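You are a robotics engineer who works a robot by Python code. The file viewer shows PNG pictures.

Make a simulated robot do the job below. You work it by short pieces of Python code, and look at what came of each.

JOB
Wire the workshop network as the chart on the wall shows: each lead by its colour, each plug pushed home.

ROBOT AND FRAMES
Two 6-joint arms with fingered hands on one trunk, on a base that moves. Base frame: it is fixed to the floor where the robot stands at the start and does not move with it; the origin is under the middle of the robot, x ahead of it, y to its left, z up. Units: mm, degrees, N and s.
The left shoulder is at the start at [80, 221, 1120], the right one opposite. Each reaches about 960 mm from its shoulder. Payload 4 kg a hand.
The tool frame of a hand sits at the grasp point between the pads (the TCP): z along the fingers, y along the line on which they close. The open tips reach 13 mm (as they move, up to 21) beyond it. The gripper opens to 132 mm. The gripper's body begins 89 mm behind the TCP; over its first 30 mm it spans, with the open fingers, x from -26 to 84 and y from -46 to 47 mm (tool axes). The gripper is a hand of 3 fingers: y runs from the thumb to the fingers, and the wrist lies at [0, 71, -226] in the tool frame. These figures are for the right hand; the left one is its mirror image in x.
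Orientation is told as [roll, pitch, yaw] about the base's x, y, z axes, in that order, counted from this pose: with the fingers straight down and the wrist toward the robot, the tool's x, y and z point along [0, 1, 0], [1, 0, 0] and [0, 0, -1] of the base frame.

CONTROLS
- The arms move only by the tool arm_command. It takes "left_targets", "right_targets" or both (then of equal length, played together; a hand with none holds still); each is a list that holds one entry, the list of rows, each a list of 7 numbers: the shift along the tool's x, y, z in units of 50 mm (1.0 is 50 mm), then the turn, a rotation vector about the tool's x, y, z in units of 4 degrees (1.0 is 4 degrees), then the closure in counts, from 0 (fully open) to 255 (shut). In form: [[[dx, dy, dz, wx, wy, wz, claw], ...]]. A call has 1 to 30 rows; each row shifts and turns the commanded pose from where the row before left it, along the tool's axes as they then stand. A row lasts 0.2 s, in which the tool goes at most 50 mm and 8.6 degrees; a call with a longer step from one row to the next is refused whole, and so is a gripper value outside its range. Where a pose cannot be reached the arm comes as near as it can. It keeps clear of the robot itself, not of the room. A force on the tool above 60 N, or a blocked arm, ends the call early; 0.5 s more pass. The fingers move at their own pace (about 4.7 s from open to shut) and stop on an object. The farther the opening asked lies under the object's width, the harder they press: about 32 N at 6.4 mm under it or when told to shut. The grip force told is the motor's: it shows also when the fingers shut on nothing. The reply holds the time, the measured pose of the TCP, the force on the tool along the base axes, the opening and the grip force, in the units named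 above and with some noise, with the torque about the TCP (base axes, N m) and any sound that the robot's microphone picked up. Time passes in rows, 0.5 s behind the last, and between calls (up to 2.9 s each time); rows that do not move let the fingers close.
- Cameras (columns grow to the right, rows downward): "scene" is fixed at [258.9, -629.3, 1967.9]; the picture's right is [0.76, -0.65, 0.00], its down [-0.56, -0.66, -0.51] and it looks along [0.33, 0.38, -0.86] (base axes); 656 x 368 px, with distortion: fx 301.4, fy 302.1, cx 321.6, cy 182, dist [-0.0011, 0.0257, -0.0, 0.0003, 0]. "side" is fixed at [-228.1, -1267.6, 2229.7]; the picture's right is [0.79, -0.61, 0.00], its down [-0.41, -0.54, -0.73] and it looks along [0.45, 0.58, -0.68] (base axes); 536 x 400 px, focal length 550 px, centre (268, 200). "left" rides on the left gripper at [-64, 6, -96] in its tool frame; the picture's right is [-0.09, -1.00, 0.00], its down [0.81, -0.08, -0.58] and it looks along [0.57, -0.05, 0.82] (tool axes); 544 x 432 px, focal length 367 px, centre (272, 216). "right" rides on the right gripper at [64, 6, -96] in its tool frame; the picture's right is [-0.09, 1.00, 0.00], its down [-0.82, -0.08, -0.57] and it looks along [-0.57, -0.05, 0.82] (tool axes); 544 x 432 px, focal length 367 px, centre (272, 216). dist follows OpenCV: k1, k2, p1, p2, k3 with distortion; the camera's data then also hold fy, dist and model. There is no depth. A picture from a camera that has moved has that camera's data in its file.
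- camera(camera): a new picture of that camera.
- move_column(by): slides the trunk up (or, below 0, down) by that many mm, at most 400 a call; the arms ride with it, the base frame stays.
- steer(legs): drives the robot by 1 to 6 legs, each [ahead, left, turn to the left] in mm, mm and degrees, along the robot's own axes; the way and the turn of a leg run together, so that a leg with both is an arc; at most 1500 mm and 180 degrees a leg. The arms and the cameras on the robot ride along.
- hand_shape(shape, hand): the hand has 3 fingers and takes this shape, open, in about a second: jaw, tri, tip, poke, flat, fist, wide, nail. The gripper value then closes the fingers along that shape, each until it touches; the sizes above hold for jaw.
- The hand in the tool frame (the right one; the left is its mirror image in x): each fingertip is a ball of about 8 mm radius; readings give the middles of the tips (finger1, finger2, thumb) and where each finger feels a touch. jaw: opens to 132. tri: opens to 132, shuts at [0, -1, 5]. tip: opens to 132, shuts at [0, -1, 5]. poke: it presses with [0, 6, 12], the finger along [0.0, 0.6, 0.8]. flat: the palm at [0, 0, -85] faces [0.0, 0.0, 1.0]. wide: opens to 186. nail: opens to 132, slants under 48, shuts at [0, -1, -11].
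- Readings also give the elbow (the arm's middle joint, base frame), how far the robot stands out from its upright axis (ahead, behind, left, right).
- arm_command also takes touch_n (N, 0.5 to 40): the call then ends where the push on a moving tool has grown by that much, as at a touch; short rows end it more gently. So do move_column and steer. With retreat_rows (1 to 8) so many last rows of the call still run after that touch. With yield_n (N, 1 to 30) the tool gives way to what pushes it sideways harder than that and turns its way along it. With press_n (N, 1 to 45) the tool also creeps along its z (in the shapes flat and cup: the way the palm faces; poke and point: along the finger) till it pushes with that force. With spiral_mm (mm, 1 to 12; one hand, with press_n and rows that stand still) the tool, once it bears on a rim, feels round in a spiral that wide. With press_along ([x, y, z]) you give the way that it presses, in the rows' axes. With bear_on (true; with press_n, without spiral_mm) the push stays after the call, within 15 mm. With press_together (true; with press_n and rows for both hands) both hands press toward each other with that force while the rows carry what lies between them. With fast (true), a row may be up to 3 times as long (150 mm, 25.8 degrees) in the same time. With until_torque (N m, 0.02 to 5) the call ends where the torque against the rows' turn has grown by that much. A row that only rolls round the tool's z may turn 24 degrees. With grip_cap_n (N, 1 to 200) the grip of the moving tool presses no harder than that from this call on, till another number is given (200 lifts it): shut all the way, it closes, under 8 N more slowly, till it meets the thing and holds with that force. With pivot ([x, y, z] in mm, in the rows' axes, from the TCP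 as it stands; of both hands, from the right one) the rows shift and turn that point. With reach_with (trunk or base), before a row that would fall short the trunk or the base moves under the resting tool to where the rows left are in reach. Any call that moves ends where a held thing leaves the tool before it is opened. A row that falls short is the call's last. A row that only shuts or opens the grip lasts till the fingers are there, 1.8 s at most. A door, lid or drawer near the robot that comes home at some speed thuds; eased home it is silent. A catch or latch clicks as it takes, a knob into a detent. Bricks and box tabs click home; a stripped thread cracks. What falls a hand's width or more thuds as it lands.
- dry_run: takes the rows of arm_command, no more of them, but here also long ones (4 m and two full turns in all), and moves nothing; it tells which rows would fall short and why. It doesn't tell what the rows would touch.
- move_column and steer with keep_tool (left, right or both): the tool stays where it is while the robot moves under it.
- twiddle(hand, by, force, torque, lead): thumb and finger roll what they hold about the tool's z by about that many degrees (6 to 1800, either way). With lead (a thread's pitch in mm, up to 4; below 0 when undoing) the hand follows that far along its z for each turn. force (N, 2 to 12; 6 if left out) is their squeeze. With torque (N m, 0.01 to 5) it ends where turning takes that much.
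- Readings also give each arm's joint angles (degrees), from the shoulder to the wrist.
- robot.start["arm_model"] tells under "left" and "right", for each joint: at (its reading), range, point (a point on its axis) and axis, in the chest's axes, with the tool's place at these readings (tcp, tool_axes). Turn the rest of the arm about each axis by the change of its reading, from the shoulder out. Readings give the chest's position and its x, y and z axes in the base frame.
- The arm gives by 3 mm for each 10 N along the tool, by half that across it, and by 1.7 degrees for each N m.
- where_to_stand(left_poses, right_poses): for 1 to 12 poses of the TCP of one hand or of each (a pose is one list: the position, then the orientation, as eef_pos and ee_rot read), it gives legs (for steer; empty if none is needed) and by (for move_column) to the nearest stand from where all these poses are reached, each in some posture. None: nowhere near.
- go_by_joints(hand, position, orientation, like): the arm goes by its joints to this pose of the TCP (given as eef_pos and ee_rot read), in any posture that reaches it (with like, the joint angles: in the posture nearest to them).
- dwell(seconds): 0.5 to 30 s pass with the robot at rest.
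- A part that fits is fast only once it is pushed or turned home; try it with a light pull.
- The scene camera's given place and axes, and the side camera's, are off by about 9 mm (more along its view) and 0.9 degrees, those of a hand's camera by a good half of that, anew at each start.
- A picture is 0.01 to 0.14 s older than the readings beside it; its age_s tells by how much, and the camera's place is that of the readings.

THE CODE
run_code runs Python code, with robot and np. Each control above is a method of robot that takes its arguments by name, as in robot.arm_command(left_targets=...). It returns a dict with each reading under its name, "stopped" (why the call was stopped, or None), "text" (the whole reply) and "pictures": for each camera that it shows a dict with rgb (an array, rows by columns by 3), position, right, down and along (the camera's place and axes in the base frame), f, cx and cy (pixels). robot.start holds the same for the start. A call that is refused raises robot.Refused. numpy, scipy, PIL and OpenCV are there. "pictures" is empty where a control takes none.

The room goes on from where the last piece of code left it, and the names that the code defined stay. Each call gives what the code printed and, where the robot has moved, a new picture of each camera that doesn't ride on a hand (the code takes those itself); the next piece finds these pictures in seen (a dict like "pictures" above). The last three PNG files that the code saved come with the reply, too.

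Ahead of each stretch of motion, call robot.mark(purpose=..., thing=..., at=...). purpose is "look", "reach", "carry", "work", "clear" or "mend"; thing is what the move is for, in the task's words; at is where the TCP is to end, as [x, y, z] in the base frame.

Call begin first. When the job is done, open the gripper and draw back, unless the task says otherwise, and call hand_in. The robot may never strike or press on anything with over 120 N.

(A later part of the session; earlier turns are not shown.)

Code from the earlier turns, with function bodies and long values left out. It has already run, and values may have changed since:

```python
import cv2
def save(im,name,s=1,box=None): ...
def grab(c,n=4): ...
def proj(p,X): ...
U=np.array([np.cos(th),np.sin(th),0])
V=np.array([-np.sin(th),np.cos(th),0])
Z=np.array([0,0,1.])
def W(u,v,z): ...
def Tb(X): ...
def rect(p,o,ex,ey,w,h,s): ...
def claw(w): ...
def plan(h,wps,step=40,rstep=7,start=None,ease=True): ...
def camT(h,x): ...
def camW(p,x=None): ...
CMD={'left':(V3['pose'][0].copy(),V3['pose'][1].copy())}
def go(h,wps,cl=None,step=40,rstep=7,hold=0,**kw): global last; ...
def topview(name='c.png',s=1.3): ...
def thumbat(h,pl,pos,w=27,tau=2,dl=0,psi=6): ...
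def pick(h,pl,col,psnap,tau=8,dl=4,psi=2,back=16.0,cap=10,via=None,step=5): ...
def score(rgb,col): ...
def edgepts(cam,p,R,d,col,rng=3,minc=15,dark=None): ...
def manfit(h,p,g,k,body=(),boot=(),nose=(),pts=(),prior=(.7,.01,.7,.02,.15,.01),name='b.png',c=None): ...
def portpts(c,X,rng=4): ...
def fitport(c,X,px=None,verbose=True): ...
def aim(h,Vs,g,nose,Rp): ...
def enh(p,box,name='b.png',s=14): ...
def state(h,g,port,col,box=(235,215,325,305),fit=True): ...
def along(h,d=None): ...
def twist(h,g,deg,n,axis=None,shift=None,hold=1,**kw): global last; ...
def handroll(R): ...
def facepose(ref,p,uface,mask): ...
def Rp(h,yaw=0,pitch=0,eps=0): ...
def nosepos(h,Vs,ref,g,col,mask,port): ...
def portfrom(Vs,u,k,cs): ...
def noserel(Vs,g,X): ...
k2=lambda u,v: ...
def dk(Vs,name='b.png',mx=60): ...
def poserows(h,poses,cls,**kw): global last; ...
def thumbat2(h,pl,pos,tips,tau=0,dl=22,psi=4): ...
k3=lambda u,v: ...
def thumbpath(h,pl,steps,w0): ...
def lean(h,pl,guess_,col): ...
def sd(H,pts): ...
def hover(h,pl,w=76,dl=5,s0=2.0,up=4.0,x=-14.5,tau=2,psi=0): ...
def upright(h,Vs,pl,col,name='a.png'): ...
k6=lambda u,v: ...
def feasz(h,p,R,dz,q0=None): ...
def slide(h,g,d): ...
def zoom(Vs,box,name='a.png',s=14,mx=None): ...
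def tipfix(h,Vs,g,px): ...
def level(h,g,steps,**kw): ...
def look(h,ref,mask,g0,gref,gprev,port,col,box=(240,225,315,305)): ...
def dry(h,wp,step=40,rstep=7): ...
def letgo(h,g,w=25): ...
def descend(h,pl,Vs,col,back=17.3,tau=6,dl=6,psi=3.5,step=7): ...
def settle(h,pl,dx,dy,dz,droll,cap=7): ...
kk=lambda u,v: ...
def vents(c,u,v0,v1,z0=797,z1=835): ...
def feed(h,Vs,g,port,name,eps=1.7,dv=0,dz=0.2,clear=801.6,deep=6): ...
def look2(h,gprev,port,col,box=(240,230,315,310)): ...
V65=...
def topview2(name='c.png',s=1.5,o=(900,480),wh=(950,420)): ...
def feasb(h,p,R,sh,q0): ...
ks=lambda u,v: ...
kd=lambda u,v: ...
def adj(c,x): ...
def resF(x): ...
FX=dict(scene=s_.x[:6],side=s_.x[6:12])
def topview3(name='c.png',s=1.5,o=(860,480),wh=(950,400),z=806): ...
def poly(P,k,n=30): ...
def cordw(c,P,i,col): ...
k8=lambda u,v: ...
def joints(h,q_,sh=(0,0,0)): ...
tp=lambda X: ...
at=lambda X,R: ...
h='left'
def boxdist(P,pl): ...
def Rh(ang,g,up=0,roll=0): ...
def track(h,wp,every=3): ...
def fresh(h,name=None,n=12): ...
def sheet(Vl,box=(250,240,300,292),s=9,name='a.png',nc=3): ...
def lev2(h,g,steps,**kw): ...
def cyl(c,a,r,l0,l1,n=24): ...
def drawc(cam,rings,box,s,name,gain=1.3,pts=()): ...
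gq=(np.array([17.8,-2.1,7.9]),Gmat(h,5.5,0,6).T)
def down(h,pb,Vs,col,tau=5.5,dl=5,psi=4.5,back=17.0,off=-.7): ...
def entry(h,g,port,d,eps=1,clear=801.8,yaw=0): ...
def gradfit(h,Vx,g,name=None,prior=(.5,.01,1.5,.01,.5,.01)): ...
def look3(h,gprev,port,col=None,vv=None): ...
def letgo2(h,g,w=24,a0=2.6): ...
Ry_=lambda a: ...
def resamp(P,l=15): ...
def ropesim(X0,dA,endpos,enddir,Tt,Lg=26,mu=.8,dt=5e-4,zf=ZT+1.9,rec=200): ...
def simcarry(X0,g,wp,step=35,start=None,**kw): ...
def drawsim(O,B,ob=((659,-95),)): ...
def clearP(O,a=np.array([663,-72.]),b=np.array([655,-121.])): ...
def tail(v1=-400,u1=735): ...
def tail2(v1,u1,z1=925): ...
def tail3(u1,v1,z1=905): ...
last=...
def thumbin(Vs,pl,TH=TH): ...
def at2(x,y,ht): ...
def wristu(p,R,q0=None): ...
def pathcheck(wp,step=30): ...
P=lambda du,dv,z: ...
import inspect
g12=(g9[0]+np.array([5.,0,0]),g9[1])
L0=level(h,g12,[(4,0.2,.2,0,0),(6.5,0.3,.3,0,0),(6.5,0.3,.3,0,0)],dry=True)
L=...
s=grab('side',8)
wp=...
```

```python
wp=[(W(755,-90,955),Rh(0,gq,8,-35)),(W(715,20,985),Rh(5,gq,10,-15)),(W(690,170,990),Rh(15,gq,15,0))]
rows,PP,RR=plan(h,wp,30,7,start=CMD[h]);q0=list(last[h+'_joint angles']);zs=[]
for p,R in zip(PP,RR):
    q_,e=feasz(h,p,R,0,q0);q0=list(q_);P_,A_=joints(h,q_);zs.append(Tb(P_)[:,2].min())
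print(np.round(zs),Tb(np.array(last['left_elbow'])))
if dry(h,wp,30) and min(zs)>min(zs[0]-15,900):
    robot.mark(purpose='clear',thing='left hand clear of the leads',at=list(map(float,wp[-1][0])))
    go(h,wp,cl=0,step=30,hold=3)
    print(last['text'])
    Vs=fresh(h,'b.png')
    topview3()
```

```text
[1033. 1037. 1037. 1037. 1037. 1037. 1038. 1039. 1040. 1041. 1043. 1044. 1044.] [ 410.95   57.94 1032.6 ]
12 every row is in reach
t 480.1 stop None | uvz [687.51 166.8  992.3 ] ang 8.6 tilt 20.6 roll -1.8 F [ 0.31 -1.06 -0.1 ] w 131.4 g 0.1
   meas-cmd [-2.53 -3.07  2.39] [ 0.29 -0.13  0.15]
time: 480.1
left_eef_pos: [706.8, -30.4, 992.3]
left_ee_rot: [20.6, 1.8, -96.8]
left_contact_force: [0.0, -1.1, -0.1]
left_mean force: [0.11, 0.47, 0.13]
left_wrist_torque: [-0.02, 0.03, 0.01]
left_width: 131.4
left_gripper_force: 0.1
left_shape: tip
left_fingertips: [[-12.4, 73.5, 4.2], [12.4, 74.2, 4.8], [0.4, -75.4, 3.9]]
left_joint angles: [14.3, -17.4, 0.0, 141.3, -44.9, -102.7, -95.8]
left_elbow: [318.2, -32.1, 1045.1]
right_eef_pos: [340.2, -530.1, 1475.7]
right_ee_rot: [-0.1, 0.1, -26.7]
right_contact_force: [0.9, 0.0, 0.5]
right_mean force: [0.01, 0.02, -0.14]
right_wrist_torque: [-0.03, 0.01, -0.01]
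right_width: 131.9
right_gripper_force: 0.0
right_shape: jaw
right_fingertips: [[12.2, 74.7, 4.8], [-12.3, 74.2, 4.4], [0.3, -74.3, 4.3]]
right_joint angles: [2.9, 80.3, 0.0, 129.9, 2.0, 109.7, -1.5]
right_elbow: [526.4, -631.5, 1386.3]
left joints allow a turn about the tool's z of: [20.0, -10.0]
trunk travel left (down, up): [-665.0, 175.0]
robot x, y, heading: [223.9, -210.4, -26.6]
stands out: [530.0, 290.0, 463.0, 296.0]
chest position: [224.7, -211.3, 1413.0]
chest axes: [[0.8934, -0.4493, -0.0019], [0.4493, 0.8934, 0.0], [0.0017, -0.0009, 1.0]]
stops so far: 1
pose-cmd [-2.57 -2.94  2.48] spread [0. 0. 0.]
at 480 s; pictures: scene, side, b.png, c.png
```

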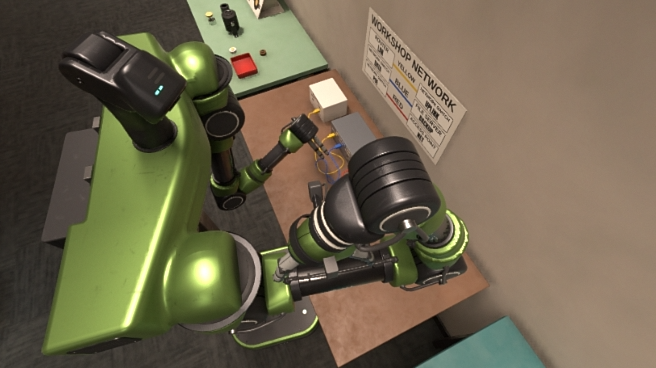

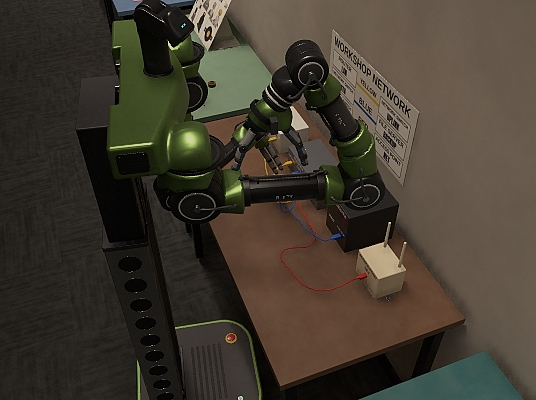

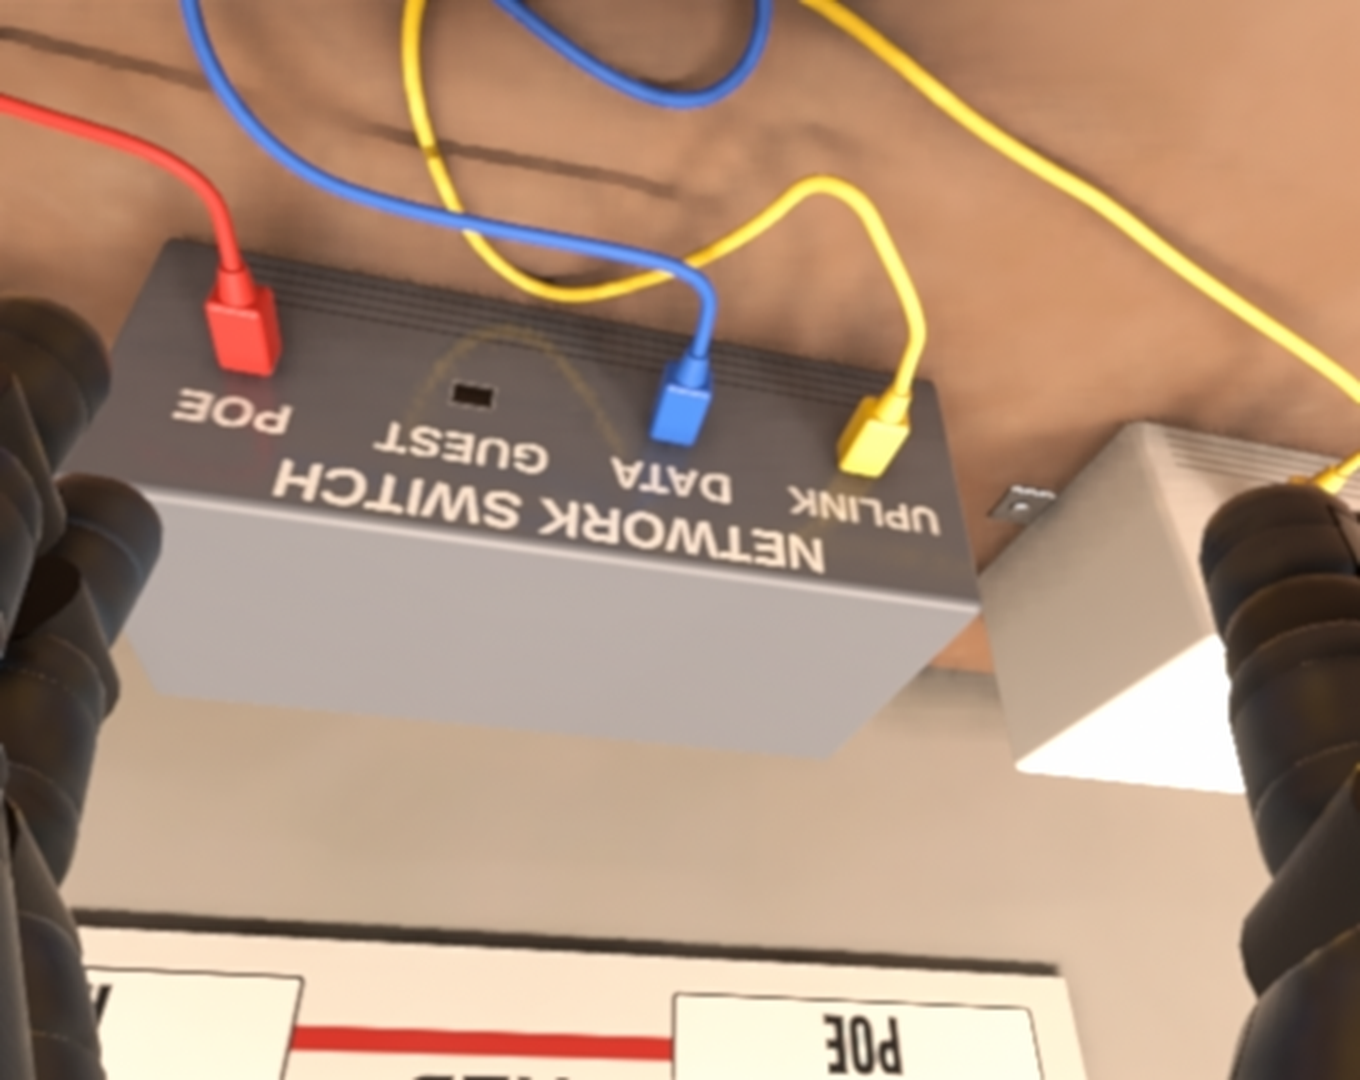

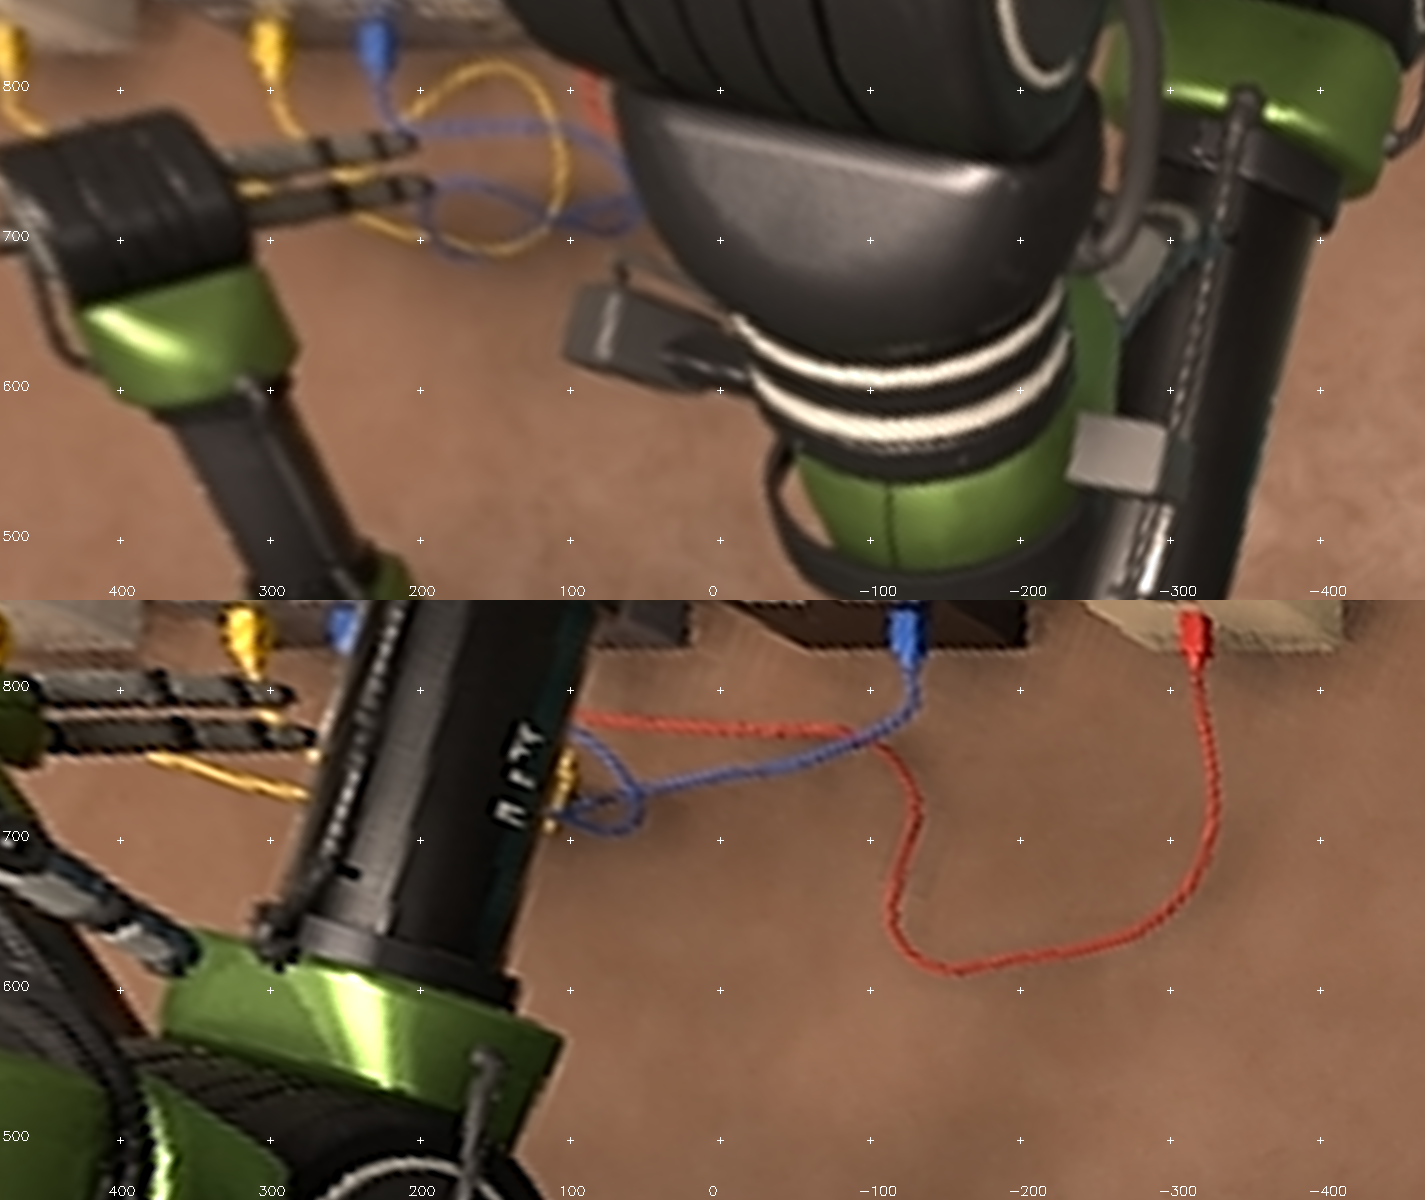

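```python
s=grab('scene',16);a=s['rgb']
save(a[0:180,280:480],'a.png',6)
r=grab('right',12);save(r['rgb'],'b.png',2.5)
im=Vs['rgb'][90:220,60:390][::-1,::-1];save(im,'c.png',4.5)
```

```text
at 480 s; pictures: a.png, b.png, c.png
```

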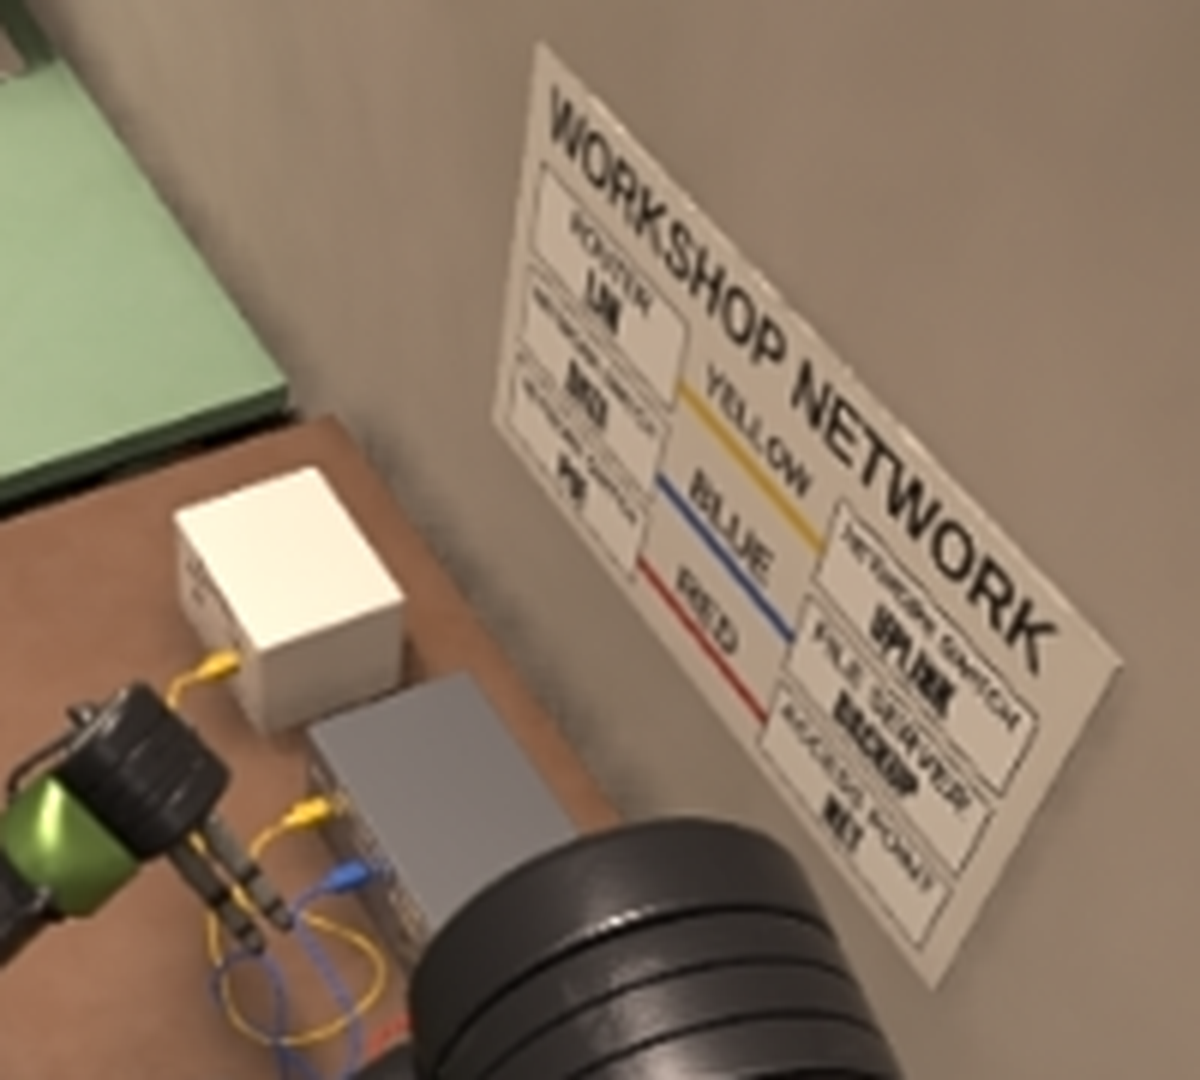

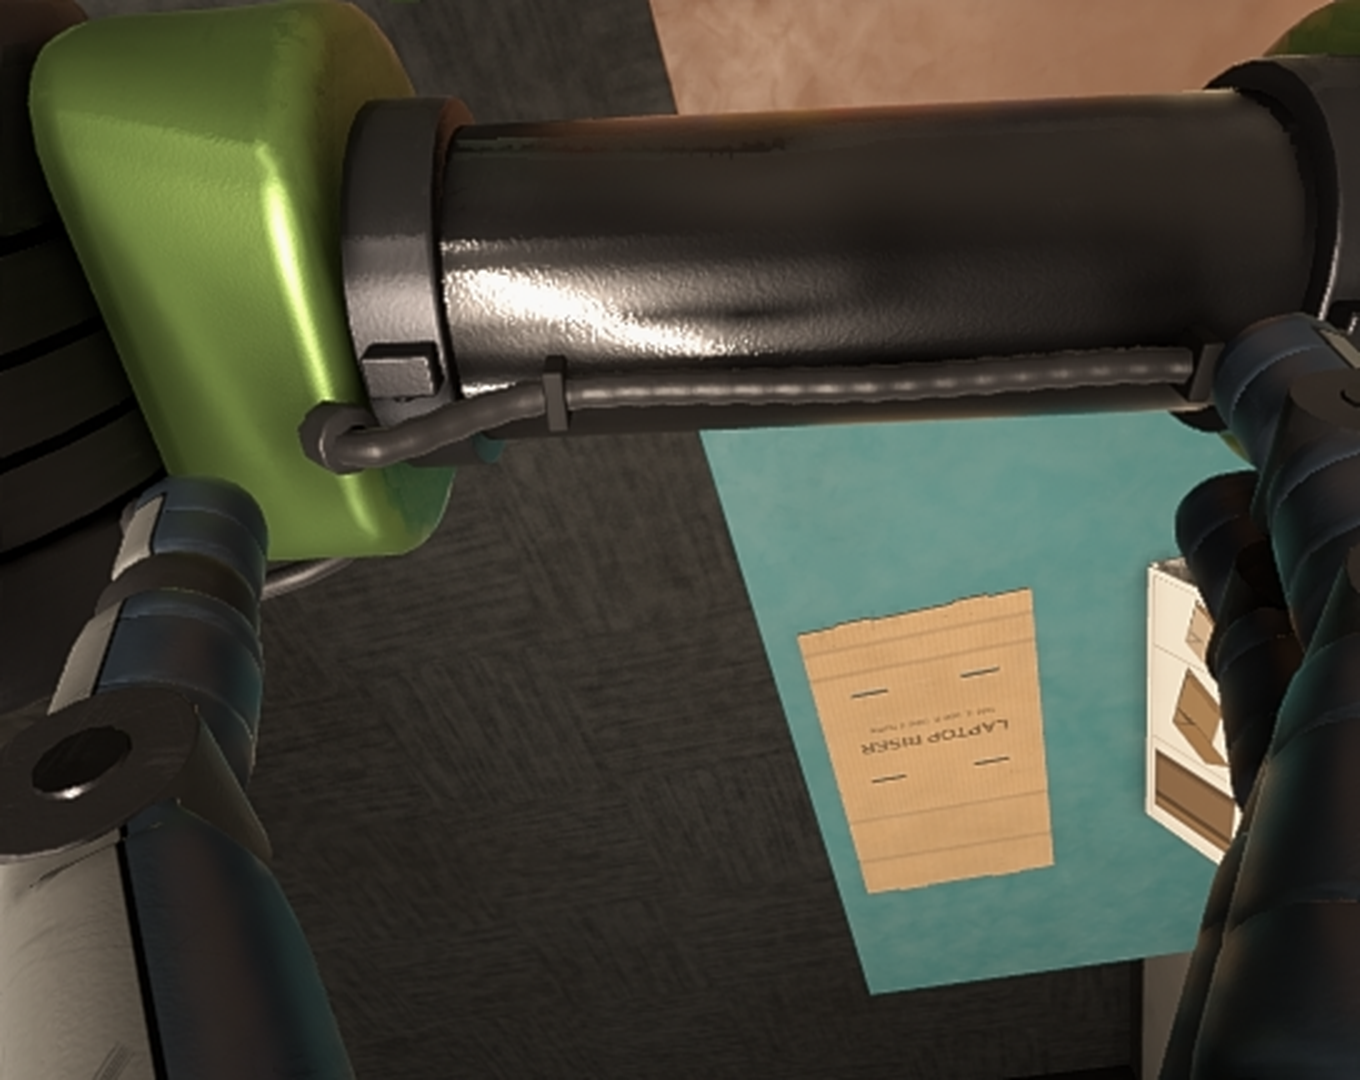

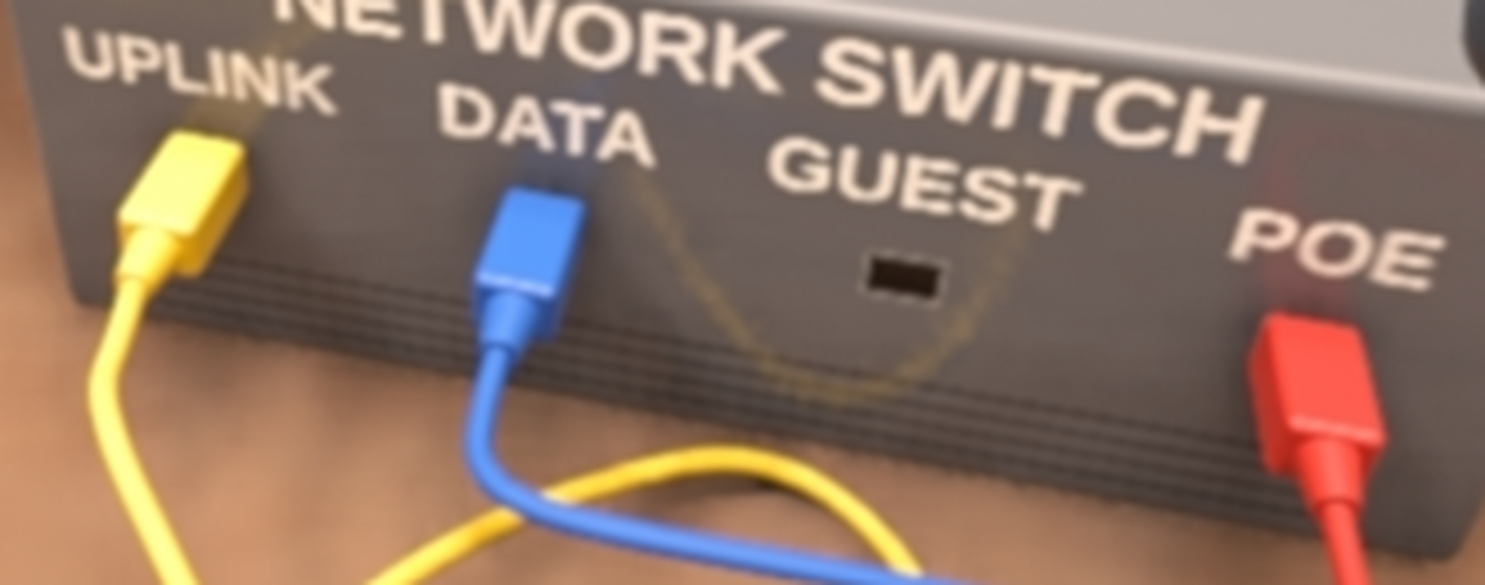

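```python
a=np.ascontiguousarray(rect(adj(grab('scene',32),FX['scene']),W(860,480,852),-V,-U,320,100,4).clip(0,255).astype(np.uint8))
for u_ in (830,810,790): cv2.line(a,(0,(860-u_)*4),(a.shape[1],(860-u_)*4),(255,255,255),1)
save(a,'a.png')
zoom(Vs,(490,165,544,215),name='b.png',s=16)
c=np.array(Vs['position']);
for n,(x,y) in dict(POE=(233,268),DATA=(697,355),UP=(901,395),LAN=(1341,471)).items():
    d=np.array(Vs['along'])+np.array(Vs['right'])*(x/2.5-272)/367+np.array(Vs['down'])*(y/2.5-216)/367
    print(n,Tb(c+d*(851-c[2])/d[2]).round(1))
```

```text
POE [792.5  63.9 851. ]
DATA [792.4 199.2 851. ]
UP [793.1 268.7 851. ]
LAN [790.  441.1 851. ]
at 480 s; pictures: a.png, b.png
```

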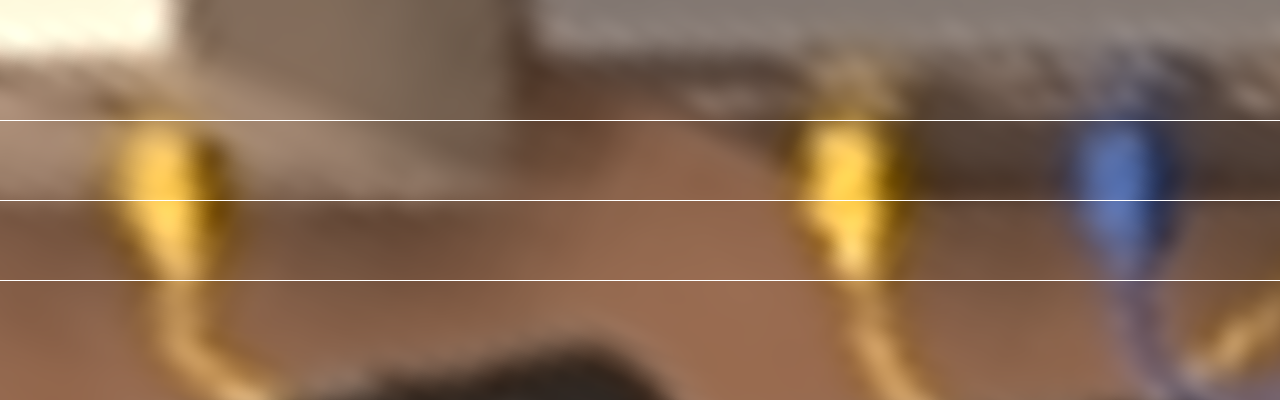

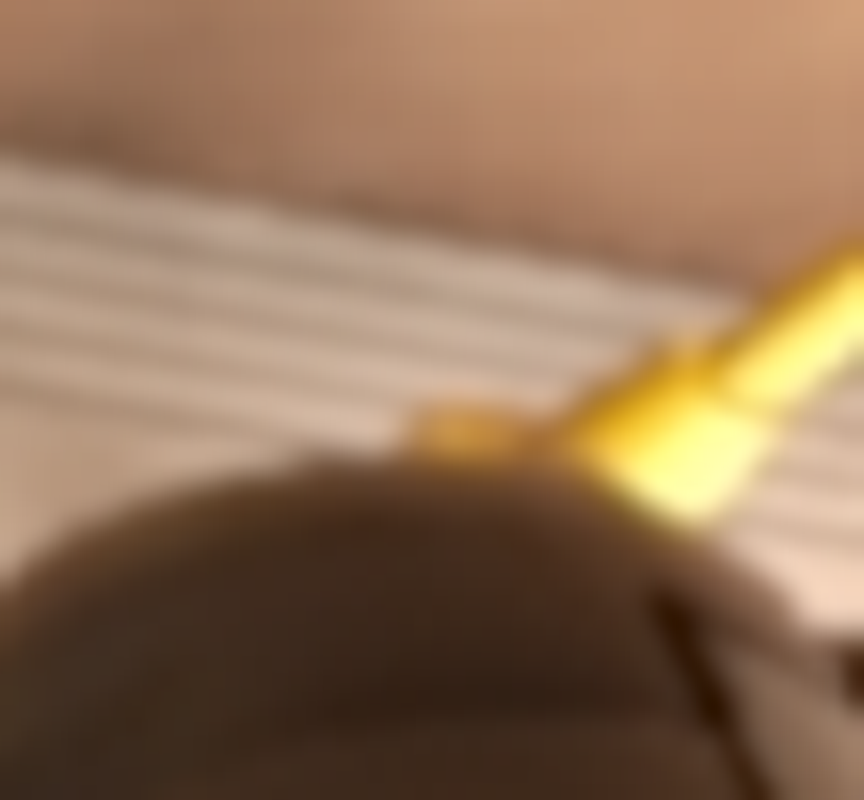

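```python
G=globals()
print([k for k,v in G.items() if callable(v) and hasattr(v,'__code__')])
pics=[]
def scan(n,v,d=0):
    if isinstance(v,dict):
        if 'rgb' in v and hasattr(v['rgb'],'shape'): pics.append((n,v['rgb'].shape,v.get('h'), Tb(v['pose'][0]).round(0) if 'pose' in v else Tb(np.array(v['position'])).round(0)))
        elif d<3:
            for k,x in list(v.items()): scan(n+'[%r]'%(k,),x,d+1)
    elif isinstance(v,np.ndarray) and v.ndim==3 and v.shape[:2] in ((368,656),(400,536)): pics.append((n,v.shape))
for k,v in list(G.items()):
    if k not in ('G','__builtins__'): scan(k,v)
for p in pics: print(p)
print({k:Tb(v).round(1) for k,v in G.items() if isinstance(v,np.ndarray) and v.shape==(3,) and 815<Tb(v)[0]<845})
```

```text
.]))
('C8', (432, 544, 3), None, array([702.,  81., 910.]))
('V9', (432, 544, 3), 'left', array([696., 153., 829.]))
('C9', (432, 544, 3), None, array([690.,  84., 915.]))
('V10', (432, 544, 3), 'left', array([702., 151., 823.]))
('C10', (432, 544, 3), None, array([690.,  83., 911.]))
('V11', (432, 544, 3), 'left', array([700., 148., 819.]))
('V12', (432, 544, 3), 'left', array([700., 149., 817.]))
('V13', (432, 544, 3), 'left', array([755., 275., 864.]))
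('S3', (368, 656, 3), None, array([ 423., -533., 1968.]))
('D3', (400, 536, 3), None, array([  132., -1281.,  2230.]))
('V14', (432, 544, 3), 'left', array([736., 271., 820.]))
('C14', (432, 544, 3), None, array([679., 274., 915.]))
('V15', (432, 544, 3), 'left', array([754., 255., 825.]))
('C15', (432, 544, 3), None, array([694., 229., 915.]))
('Va', (432, 544, 3), 'left', array([662., -85., 817.]))
('V16', (432, 544, 3), 'left', array([750., 265., 817.]))
('Vv', (432, 544, 3), 'left', array([800., 271., 854.]))
('V17', (432, 544, 3), 'left', array([780., 273., 859.]))
('V18', (432, 544, 3), 'left', array([797., 272., 851.]))
('V19', (432, 544, 3), 'left', array([800., 274., 851.]))
('V20', (432, 544, 3), 'left', array([800., 273., 851.]))
('V21', (432, 544, 3), 'left', array([801., 274., 852.]))
('V22', (432, 544, 3), 'left', array([801., 274., 851.]))
('V23', (432, 544, 3), 'left', array([799., 273., 854.]))
('V24', (432, 544, 3), 'left', array([800., 271., 854.]))
('V24b', (432, 544, 3), None, array([720., 354., 862.]))
('V25', (432, 544, 3), 'left', array([788., 266., 856.]))
('V26', (432, 544, 3), 'left', array([797., 267., 858.]))
('V27', (432, 544, 3), 'left', array([799., 267., 856.]))
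('V28', (432, 544, 3), 'left', array([799., 268., 860.]))
('V29', (432, 544, 3), 'left', array([799., 268., 860.]))
('V30', (432, 544, 3), 'left', array([798., 267., 859.]))
('V31', (432, 544, 3), 'left', array([800., 268., 859.]))
('V32', (432, 544, 3), 'left', array([800., 268., 858.]))
('V33', (432, 544, 3), 'left', array([742., 268., 858.]))
('V34', (432, 544, 3), 'left', array([738., 258., 819.]))
('V35', (432, 544, 3), 'left', array([744., 240., 821.]))
('C35', (432, 544, 3), None, array([691., 207., 910.]))
('V36', (432, 544, 3), 'left', array([749., 229., 823.]))
('V37', (432, 544, 3), 'left', array([745., 242., 821.]))
('C37', (432, 544, 3), None, array([691., 196., 904.]))
('V38', (432, 544, 3), 'left', array([746., 242., 820.]))
('Vs', (432, 544, 3), 'left', array([687., 167., 992.]))
('sc', (368, 656, 3), None, array([ 423., -533., 1968.]))
('V39', (432, 544, 3), 'left', array([746., 246., 814.]))
('V40', (432, 544, 3), 'left', array([746., 246., 814.]))
('Rr2', (432, 544, 3), None, array([ 534.,  -50., 1682.]))
('V41', (432, 544, 3), 'left', array([755., 201., 827.]))
('C41', (432, 544, 3), None, array([693., 178., 916.]))
('C40', (432, 544, 3), None, array([685., 232., 904.]))
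('V42', (432, 544, 3), 'left', array([754., 212., 823.]))
('C42', (432, 544, 3), None, array([692., 190., 911.]))
('V43', (432, 544, 3), 'left', array([743., 245., 816.]))
('C43', (432, 544, 3), None, array([674., 236., 901.]))
('V44', (432, 544, 3), 'left', array([743., 245., 817.]))
('V45', (432, 544, 3), 'left', array([792., 273., 856.]))
('C45', (432, 544, 3), None, array([721., 355., 868.]))
('V46', (432, 544, 3), 'left', array([802., 272., 855.]))
('C46', (432, 544, 3), None, array([730., 355., 866.]))
('V47', (432, 544, 3), 'left', array([806., 271., 852.]))
('V48', (432, 544, 3), 'left', array([813., 273., 851.]))
('V49', (432, 544, 3), 'left', array([807., 272., 852.]))
('V50', (432, 544, 3), 'left', array([812., 272., 851.]))
('V51', (432, 544, 3), 'left', array([811., 272., 852.]))
('V52', (432, 544, 3), 'left', array([792., 301., 872.]))
('V53', (432, 544, 3), 'left', array([663., 164., 841.]))
('C53', (432, 544, 3), None, array([646.,  96., 925.]))
('V54', (432, 544, 3), 'left', array([656., 166., 818.]))
('V55', (432, 544, 3), 'left', array([655., 166., 816.]))
('V56', (432, 544, 3), 'left', array([754., 376., 867.]))
('V57', (432, 544, 3), 'left', array([790., 440., 856.]))
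('V58', (432, 544, 3), 'left', array([743., 469., 822.]))
('C58', (432, 544, 3), None, array([703., 491., 921.]))
('V59', (432, 544, 3), 'left', array([746., 465., 816.]))
('V60', (432, 544, 3), 'left', array([744., 464., 814.]))
('V61', (432, 544, 3), 'left', array([789., 441., 857.]))
('C61', (432, 544, 3), None, array([719., 525., 869.]))
('V62', (432, 544, 3), 'left', array([801., 441., 854.]))
('V63', (432, 544, 3), 'left', array([806., 441., 852.]))
('V64', (432, 544, 3), 'left', array([812., 442., 851.]))
('V65', (432, 544, 3), 'left', array([789., 469., 872.]))
('S5', (368, 656, 3), None, array([ 423., -533., 1968.]))
('D5', (400, 536, 3), None, array([  132., -1281.,  2230.]))
('Sa', (368, 656, 3), None, array([ 421., -535., 1968.]))
('Da', (400, 536, 3), None, array([  129., -1281.,  2231.]))
('C65', (432, 544, 3), None, array([720., 534., 928.]))
('C64', (432, 544, 3), None, array([744., 527., 864.]))
('V66', (432, 544, 3), 'left', array([771., 206., 854.]))
('C66', (432, 544, 3), None, array([707., 239., 937.]))
('D6', (400, 536, 3), None, array([  132., -1281.,  2230.]))
('Da6', (400, 536, 3), None, array([  129., -1281.,  2231.]))
('V67', (432, 544, 3), 'left', array([690., 281., 840.]))
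('D7', (400, 536, 3), None, array([  132., -1281.,  2230.]))
('C67', (432, 544, 3), None, array([646., 326., 930.]))
('Da7', (400, 536, 3), None, array([  129., -1281.,  2231.]))
('V68', (432, 544, 3), 'left', array([605., 311., 847.]))
('V69', (432, 544, 3), 'left', array([609., 311., 872.]))
('V70', (432, 544, 3), 'left', array([635., 308., 896.]))
('V71', (432, 544, 3), 'left', array([688., -80., 848.]))
('Rr3', (432, 544, 3), None, array([ 533., -246., 1572.]))
('c_', (400, 536, 3), None, array([  132., -1281.,  2230.]))
('C71', (432, 544, 3), None, array([675., -12., 934.]))
('V72', (432, 544, 3), 'left', array([691., -99., 817.]))
('V73', (432, 544, 3), 'left', array([690., -96., 817.]))
('V74', (432, 544, 3), 'left', array([659., -96., 819.]))
('C', (432, 544, 3), None, array([686., -96., 934.]))
('VNET', (432, 544, 3), 'left', array([ 762., -297.,  913.]))
('v_', (432, 544, 3), 'left', array([811.,  73., 851.]))
('Vcur', (432, 544, 3), 'left', array([801.,  73., 857.]))
('Vx', (432, 544, 3), 'left', array([659., -96., 819.]))
('VP5', (432, 544, 3), 'left', array([801.,  73., 854.]))
('VP6', (432, 544, 3), 'left', array([800.,  73., 856.]))
('VP7', (432, 544, 3), 'left', array([802.,  72., 857.]))
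('VP8', (432, 544, 3), 'left', array([801.,  73., 855.]))
('VP9', (432, 544, 3), 'left', array([801.,  72., 856.]))
('VP10', (432, 544, 3), 'left', array([801.,  72., 856.]))
('VP11', (432, 544, 3), 'left', array([800.,  72., 856.]))
('VP12', (432, 544, 3), 'left', array([801.,  72., 856.]))
('VP13', (432, 544, 3), 'left', array([800.,  74., 854.]))
('VP14', (432, 544, 3), 'left', array([801.,  72., 853.]))
('VP15', (432, 544, 3), 'left', array([799.,  73., 856.]))
('VP16', (432, 544, 3), 'left', array([802.,  73., 856.]))
('VP17', (432, 544, 3), 'left', array([804.,  71., 855.]))
('VP18', (432, 544, 3), 'left', array([806.,  71., 853.]))
('VP19', (432, 544, 3), 'left', array([808.,  72., 851.]))
('VP20', (432, 544, 3), 'left', array([805.,  71., 853.]))
('VP21', (432, 544, 3), 'left', array([805.,  72., 850.]))
('VP22', (432, 544, 3), 'left', array([811.,  73., 849.]))
('VP23', (432, 544, 3), 'left', array([811.,  73., 851.]))
('cd', (400, 536, 3), None, array([  129., -1281.,  2231.]))
('VPOE', (432, 544, 3), 'left', array([791., 101., 872.]))
('VB1', (432, 544, 3), 'left', array([810., 208., 849.]))
('VB2', (432, 544, 3), 'left', array([813., 208., 850.]))
('VU', (432, 544, 3), 'left', array([788., 263., 898.]))
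('VN', (432, 544, 3), 'left', array([ 791., -307.,  873.]))
('Vq', (432, 544, 3), 'left', array([ 800., -151.,  858.]))
{'X': array([842. ,  77.9, 848.9]), 'pH': array([817.8, 441.1, 850.6]), 'BK': array([842. ,  77.9, 849.6])}
at 480 s; pictures: none, as the robot has not moved
```

```python
print([p[0] for p in pics if p[1][:2]==(368,656)],[p[0] for p in pics if p[1][:2]==(400,536)])
Sn=grab('scene',48)
ims=[eval(p[0]) for p in pics if p[1][:2]==(368,656)]
names=[p[0] for p in pics if p[1][:2]==(368,656)]
T=[]
for n,i in zip(names+['now'],ims+[Sn]):
    x=i['rgb'] if isinstance(i,dict) else i
    t=cv2.resize(np.asarray(x[98:156,300:352],np.float32),None,fx=6,fy=6,interpolation=cv2.INTER_CUBIC).clip(0,255).astype(np.uint8);cv2.putText(t,n,(3,15),0,.55,(0,255,0),1);T.append(t)
while len(T)%5:T.append(T[0]*0)
save(np.vstack([np.hstack(T[i:i+5]) for i in range(0,len(T),5)]),'a.png')
save(V65['rgb'],'b.png',2)
print([k for k,v in G.items() if callable(v) and hasattr(v,'__code__')])
```

```text
["seen['scene']", 'S', 'S2', 'cs', 's', 'S3', 'sc', 'S5', 'Sa'] ["seen['side']", 'D2', 'D3', 'D5', 'Da', 'D6', 'Da6', 'D7', 'Da7', 'c_', 'cd']
['v', 'P', 'save', 'grab', 'ray', 'proj', 'tri', 'onz', 'sa', 'sb', 'W', 'Tb', 'rect', 'rpy2R', 'R2rpy', 'rod', 'fk', 'ik', 'margin', 'Rplug', 'test', 'ikbest', 'test2', 'quick', 'res', 'q', 'pose', 'claw', 'plan', 'chk', 'mk', 'show', 'go', 'camtool', 'r25', 'onu', 'feas', 'snap', 'least_squares', 'map_coordinates', 'gaussian_filter', 'sil', 'camT', 'camW', 'bundle', 'orth', 'campose', 'exL', 'onx', 'sphere', 'parts', 'hulls', 'sd', 'overlay', 'score', 'edgepts', 'Rflat', 'isf', 'unpack', 'Rx', 'Ry', 'Rz', 'Gmat', 'Rins', 'tipsT', 'grasp', 'meas', 'column', 'fitplug', 'pinfo', 'rel', 'inhand', 'totool', 'toworld', 'ontop', 'tp', 'tipsin',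 'down', 'tipmask', 'toolfor', 'slerp', 'pnp', 'ginfo', 'topview', 'guess', 'thumbat', 'pick', 'manfit', 'portpts', 'fitport', 'aim', 'enh', 'state', 'along', 'twist', 'handroll', 'facepose', 'Rp', 'nosepos', 'portfrom', 'noserel', 'k2', 'dk', 'poserows', 'thumbat2', 'k3', 'thumbpath', 'lean', 'f', 'hover', 'upright', 'kk', 'dm', 'dm2', 'k6', 'feasz', 'entry', 'slide', 'zoom', 'kz', 'tipfix', 'level', 'look', 'dry', 'letgo', 'descend', 'settle', 'find_peaks', 'vents', 'feed', 'look2', 'topview2', 'feasb', 'ks', 'kd', 'adj', 'resF', 'topview3', 'poly', 'cordw', 'k8', 'joints', 'at', 'boxdist', 'Rh', 'track', 'fresh', 'look3', 'sheet', 'lev2', 'cyl', 'drawc', 'gradfit', 'letgo2', 'Ry_', 'resamp', 'ropesim', 'simcarry', 'drawsim', 'clearP', 'tail', 'tail2', 'tail3', 'thumbin', 'at2', 'wristu', 'pathcheck', 'scan']
at 480 s; pictures: a.png, b.png
```

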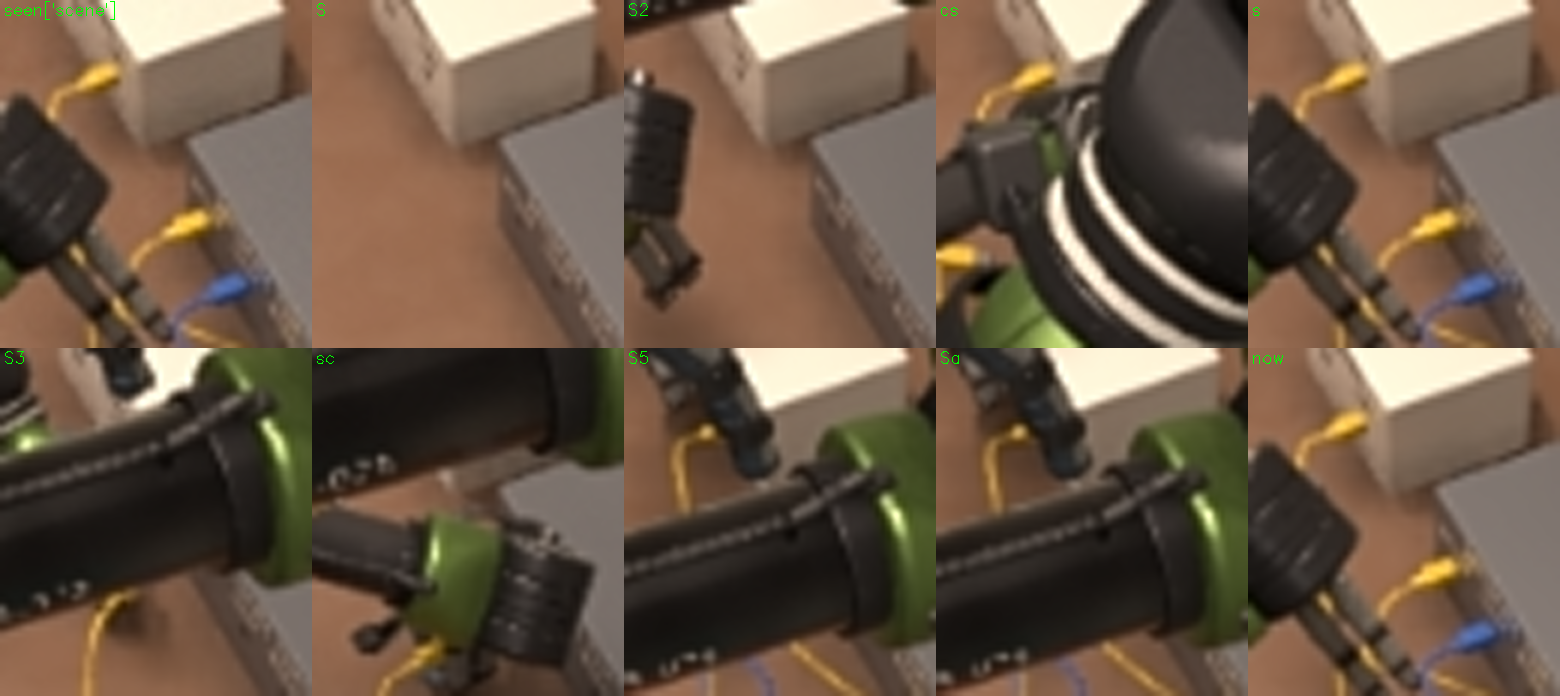

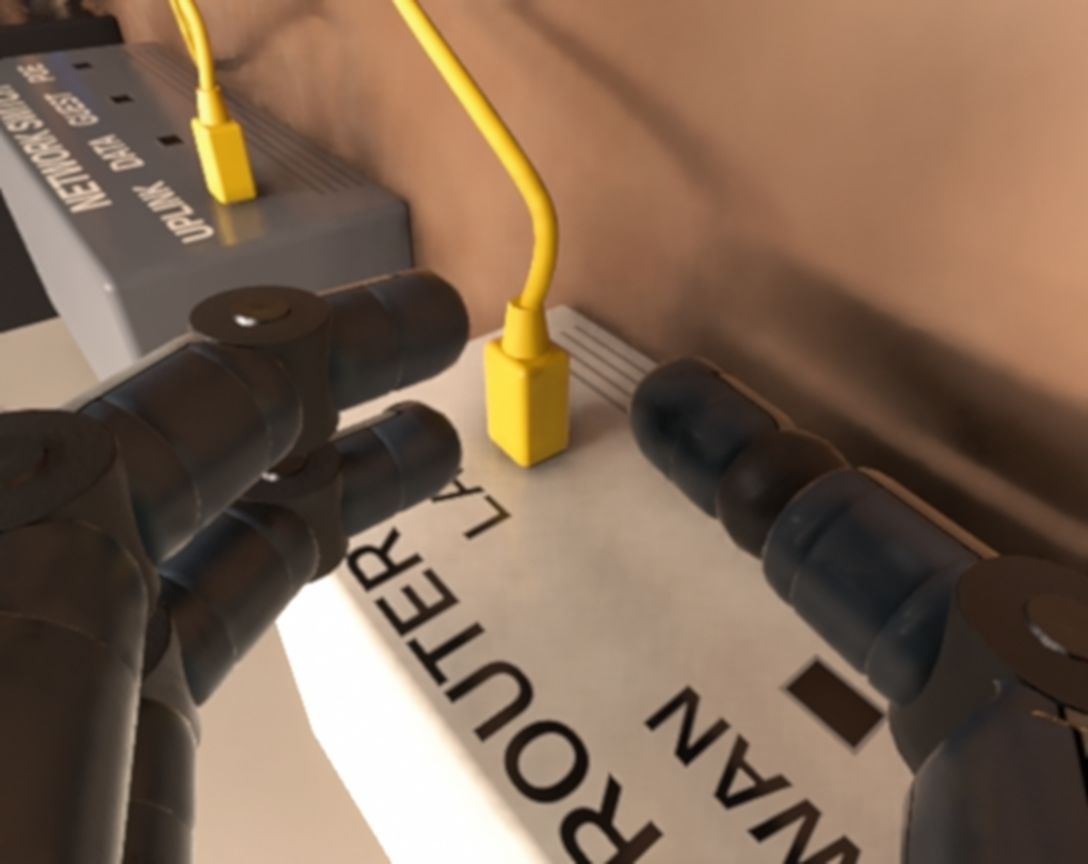

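```python
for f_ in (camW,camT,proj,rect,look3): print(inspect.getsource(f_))
Vs=fresh(h,None,40)
T=[]
for n,(x,y) in dict(POE=(233,268),DATA=(697,355),UP=(901,395),LAN=(1325,471)).items():
    x0=int(x/2.5)-14;y0=int(y/2.5)-10
    t=cv2.resize(np.asarray(Vs['rgb'][y0:y0+28,x0:x0+28],np.float32),None,fx=14,fy=14,interpolation=cv2.INTER_CUBIC).clip(0,255).astype(np.uint8);T.append(t);print(n,x0,y0)
save(np.hstack(T),'a.png')
```

```text
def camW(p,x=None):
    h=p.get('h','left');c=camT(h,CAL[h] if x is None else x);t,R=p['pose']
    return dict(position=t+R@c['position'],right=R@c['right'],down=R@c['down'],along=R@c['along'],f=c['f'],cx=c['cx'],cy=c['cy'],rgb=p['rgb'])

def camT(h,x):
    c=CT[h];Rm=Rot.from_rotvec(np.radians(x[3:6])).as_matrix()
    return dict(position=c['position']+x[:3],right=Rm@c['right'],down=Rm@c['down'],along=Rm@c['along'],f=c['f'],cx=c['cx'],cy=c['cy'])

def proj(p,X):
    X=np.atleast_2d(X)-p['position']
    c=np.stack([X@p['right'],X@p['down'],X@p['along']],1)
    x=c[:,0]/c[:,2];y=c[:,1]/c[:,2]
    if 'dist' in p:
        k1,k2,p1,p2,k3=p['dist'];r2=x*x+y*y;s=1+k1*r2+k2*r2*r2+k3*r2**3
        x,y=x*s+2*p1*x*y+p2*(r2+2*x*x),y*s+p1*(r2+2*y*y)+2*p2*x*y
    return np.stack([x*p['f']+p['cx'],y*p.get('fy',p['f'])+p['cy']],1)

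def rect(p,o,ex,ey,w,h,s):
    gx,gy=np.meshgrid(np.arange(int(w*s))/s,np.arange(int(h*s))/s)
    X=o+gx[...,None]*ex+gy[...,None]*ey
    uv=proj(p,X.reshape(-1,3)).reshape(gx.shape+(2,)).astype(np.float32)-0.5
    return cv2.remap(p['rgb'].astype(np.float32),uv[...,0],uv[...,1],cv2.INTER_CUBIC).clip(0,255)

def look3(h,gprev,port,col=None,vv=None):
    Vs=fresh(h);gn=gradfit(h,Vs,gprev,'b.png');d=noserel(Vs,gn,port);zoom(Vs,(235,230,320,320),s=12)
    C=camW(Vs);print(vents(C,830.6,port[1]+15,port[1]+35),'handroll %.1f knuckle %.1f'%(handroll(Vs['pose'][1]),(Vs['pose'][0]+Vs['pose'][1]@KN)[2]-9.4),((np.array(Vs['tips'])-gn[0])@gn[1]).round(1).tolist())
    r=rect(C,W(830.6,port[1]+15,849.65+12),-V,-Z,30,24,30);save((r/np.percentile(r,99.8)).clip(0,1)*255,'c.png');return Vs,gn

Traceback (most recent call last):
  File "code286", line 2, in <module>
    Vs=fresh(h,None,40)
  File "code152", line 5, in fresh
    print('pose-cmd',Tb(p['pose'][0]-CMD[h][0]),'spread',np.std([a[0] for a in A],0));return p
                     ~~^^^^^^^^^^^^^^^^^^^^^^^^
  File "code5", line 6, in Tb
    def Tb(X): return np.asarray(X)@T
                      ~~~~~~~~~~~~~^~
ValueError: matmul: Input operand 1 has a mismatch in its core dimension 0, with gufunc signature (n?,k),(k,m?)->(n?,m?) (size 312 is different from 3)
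at 480 s; pictures: none, as the robot has not moved
```

```python
T=np.column_stack([U,V,Z])
Vs=fresh(h,None,40);Cn=camW(Vs)
tl=[]
for n,v0 in dict(POE=66,DATA=200,UP=266,LAN=436).items():
    t=np.ascontiguousarray(rect(Cn,W(836,v0+18,849.65),-V,-U,36,60,10).astype(np.uint8))
    for u_ in (830,810,800,795,790): cv2.line(t,(0,(836-u_)*10),(360,(836-u_)*10),(255,255,255),1);cv2.putText(t,str(u_),(2,(836-u_)*10-2),0,.45,(0,255,0),1)
    cv2.line(t,(180,0),(180,600),(255,255,255),1)
    tl.append(t)
save(np.hstack(tl),'a.png')
t=np.ascontiguousarray(rect(Cn,W(850,530,800.8),-V,-U,520,50,3).astype(np.uint8));cv2.line(t,(0,58),(1560,58),(0,255,0),1);save(t,'b.png')
```

```text
pose-cmd [-2.57 -2.94  2.48] spread [0. 0. 0.]
at 480 s; pictures: a.png, b.png
```

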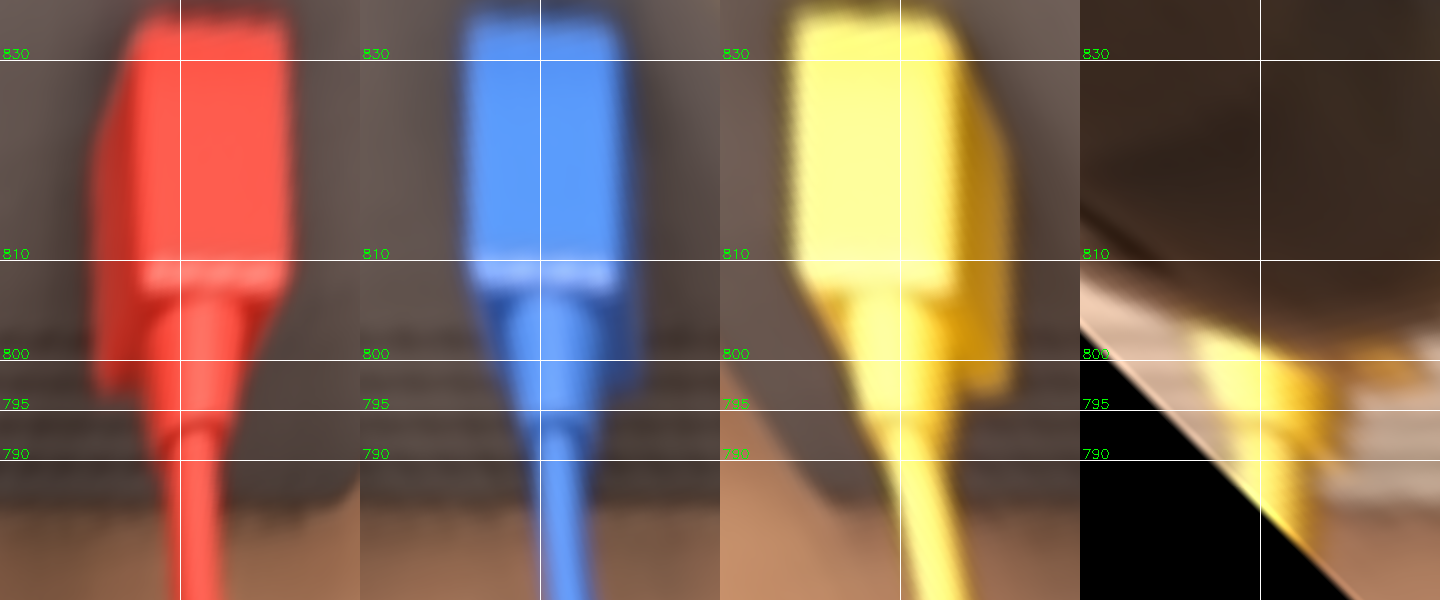

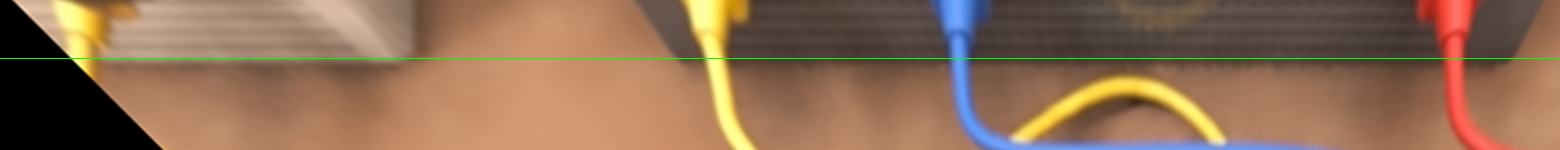

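Request:
hand_in()

```text
Handed in.
```

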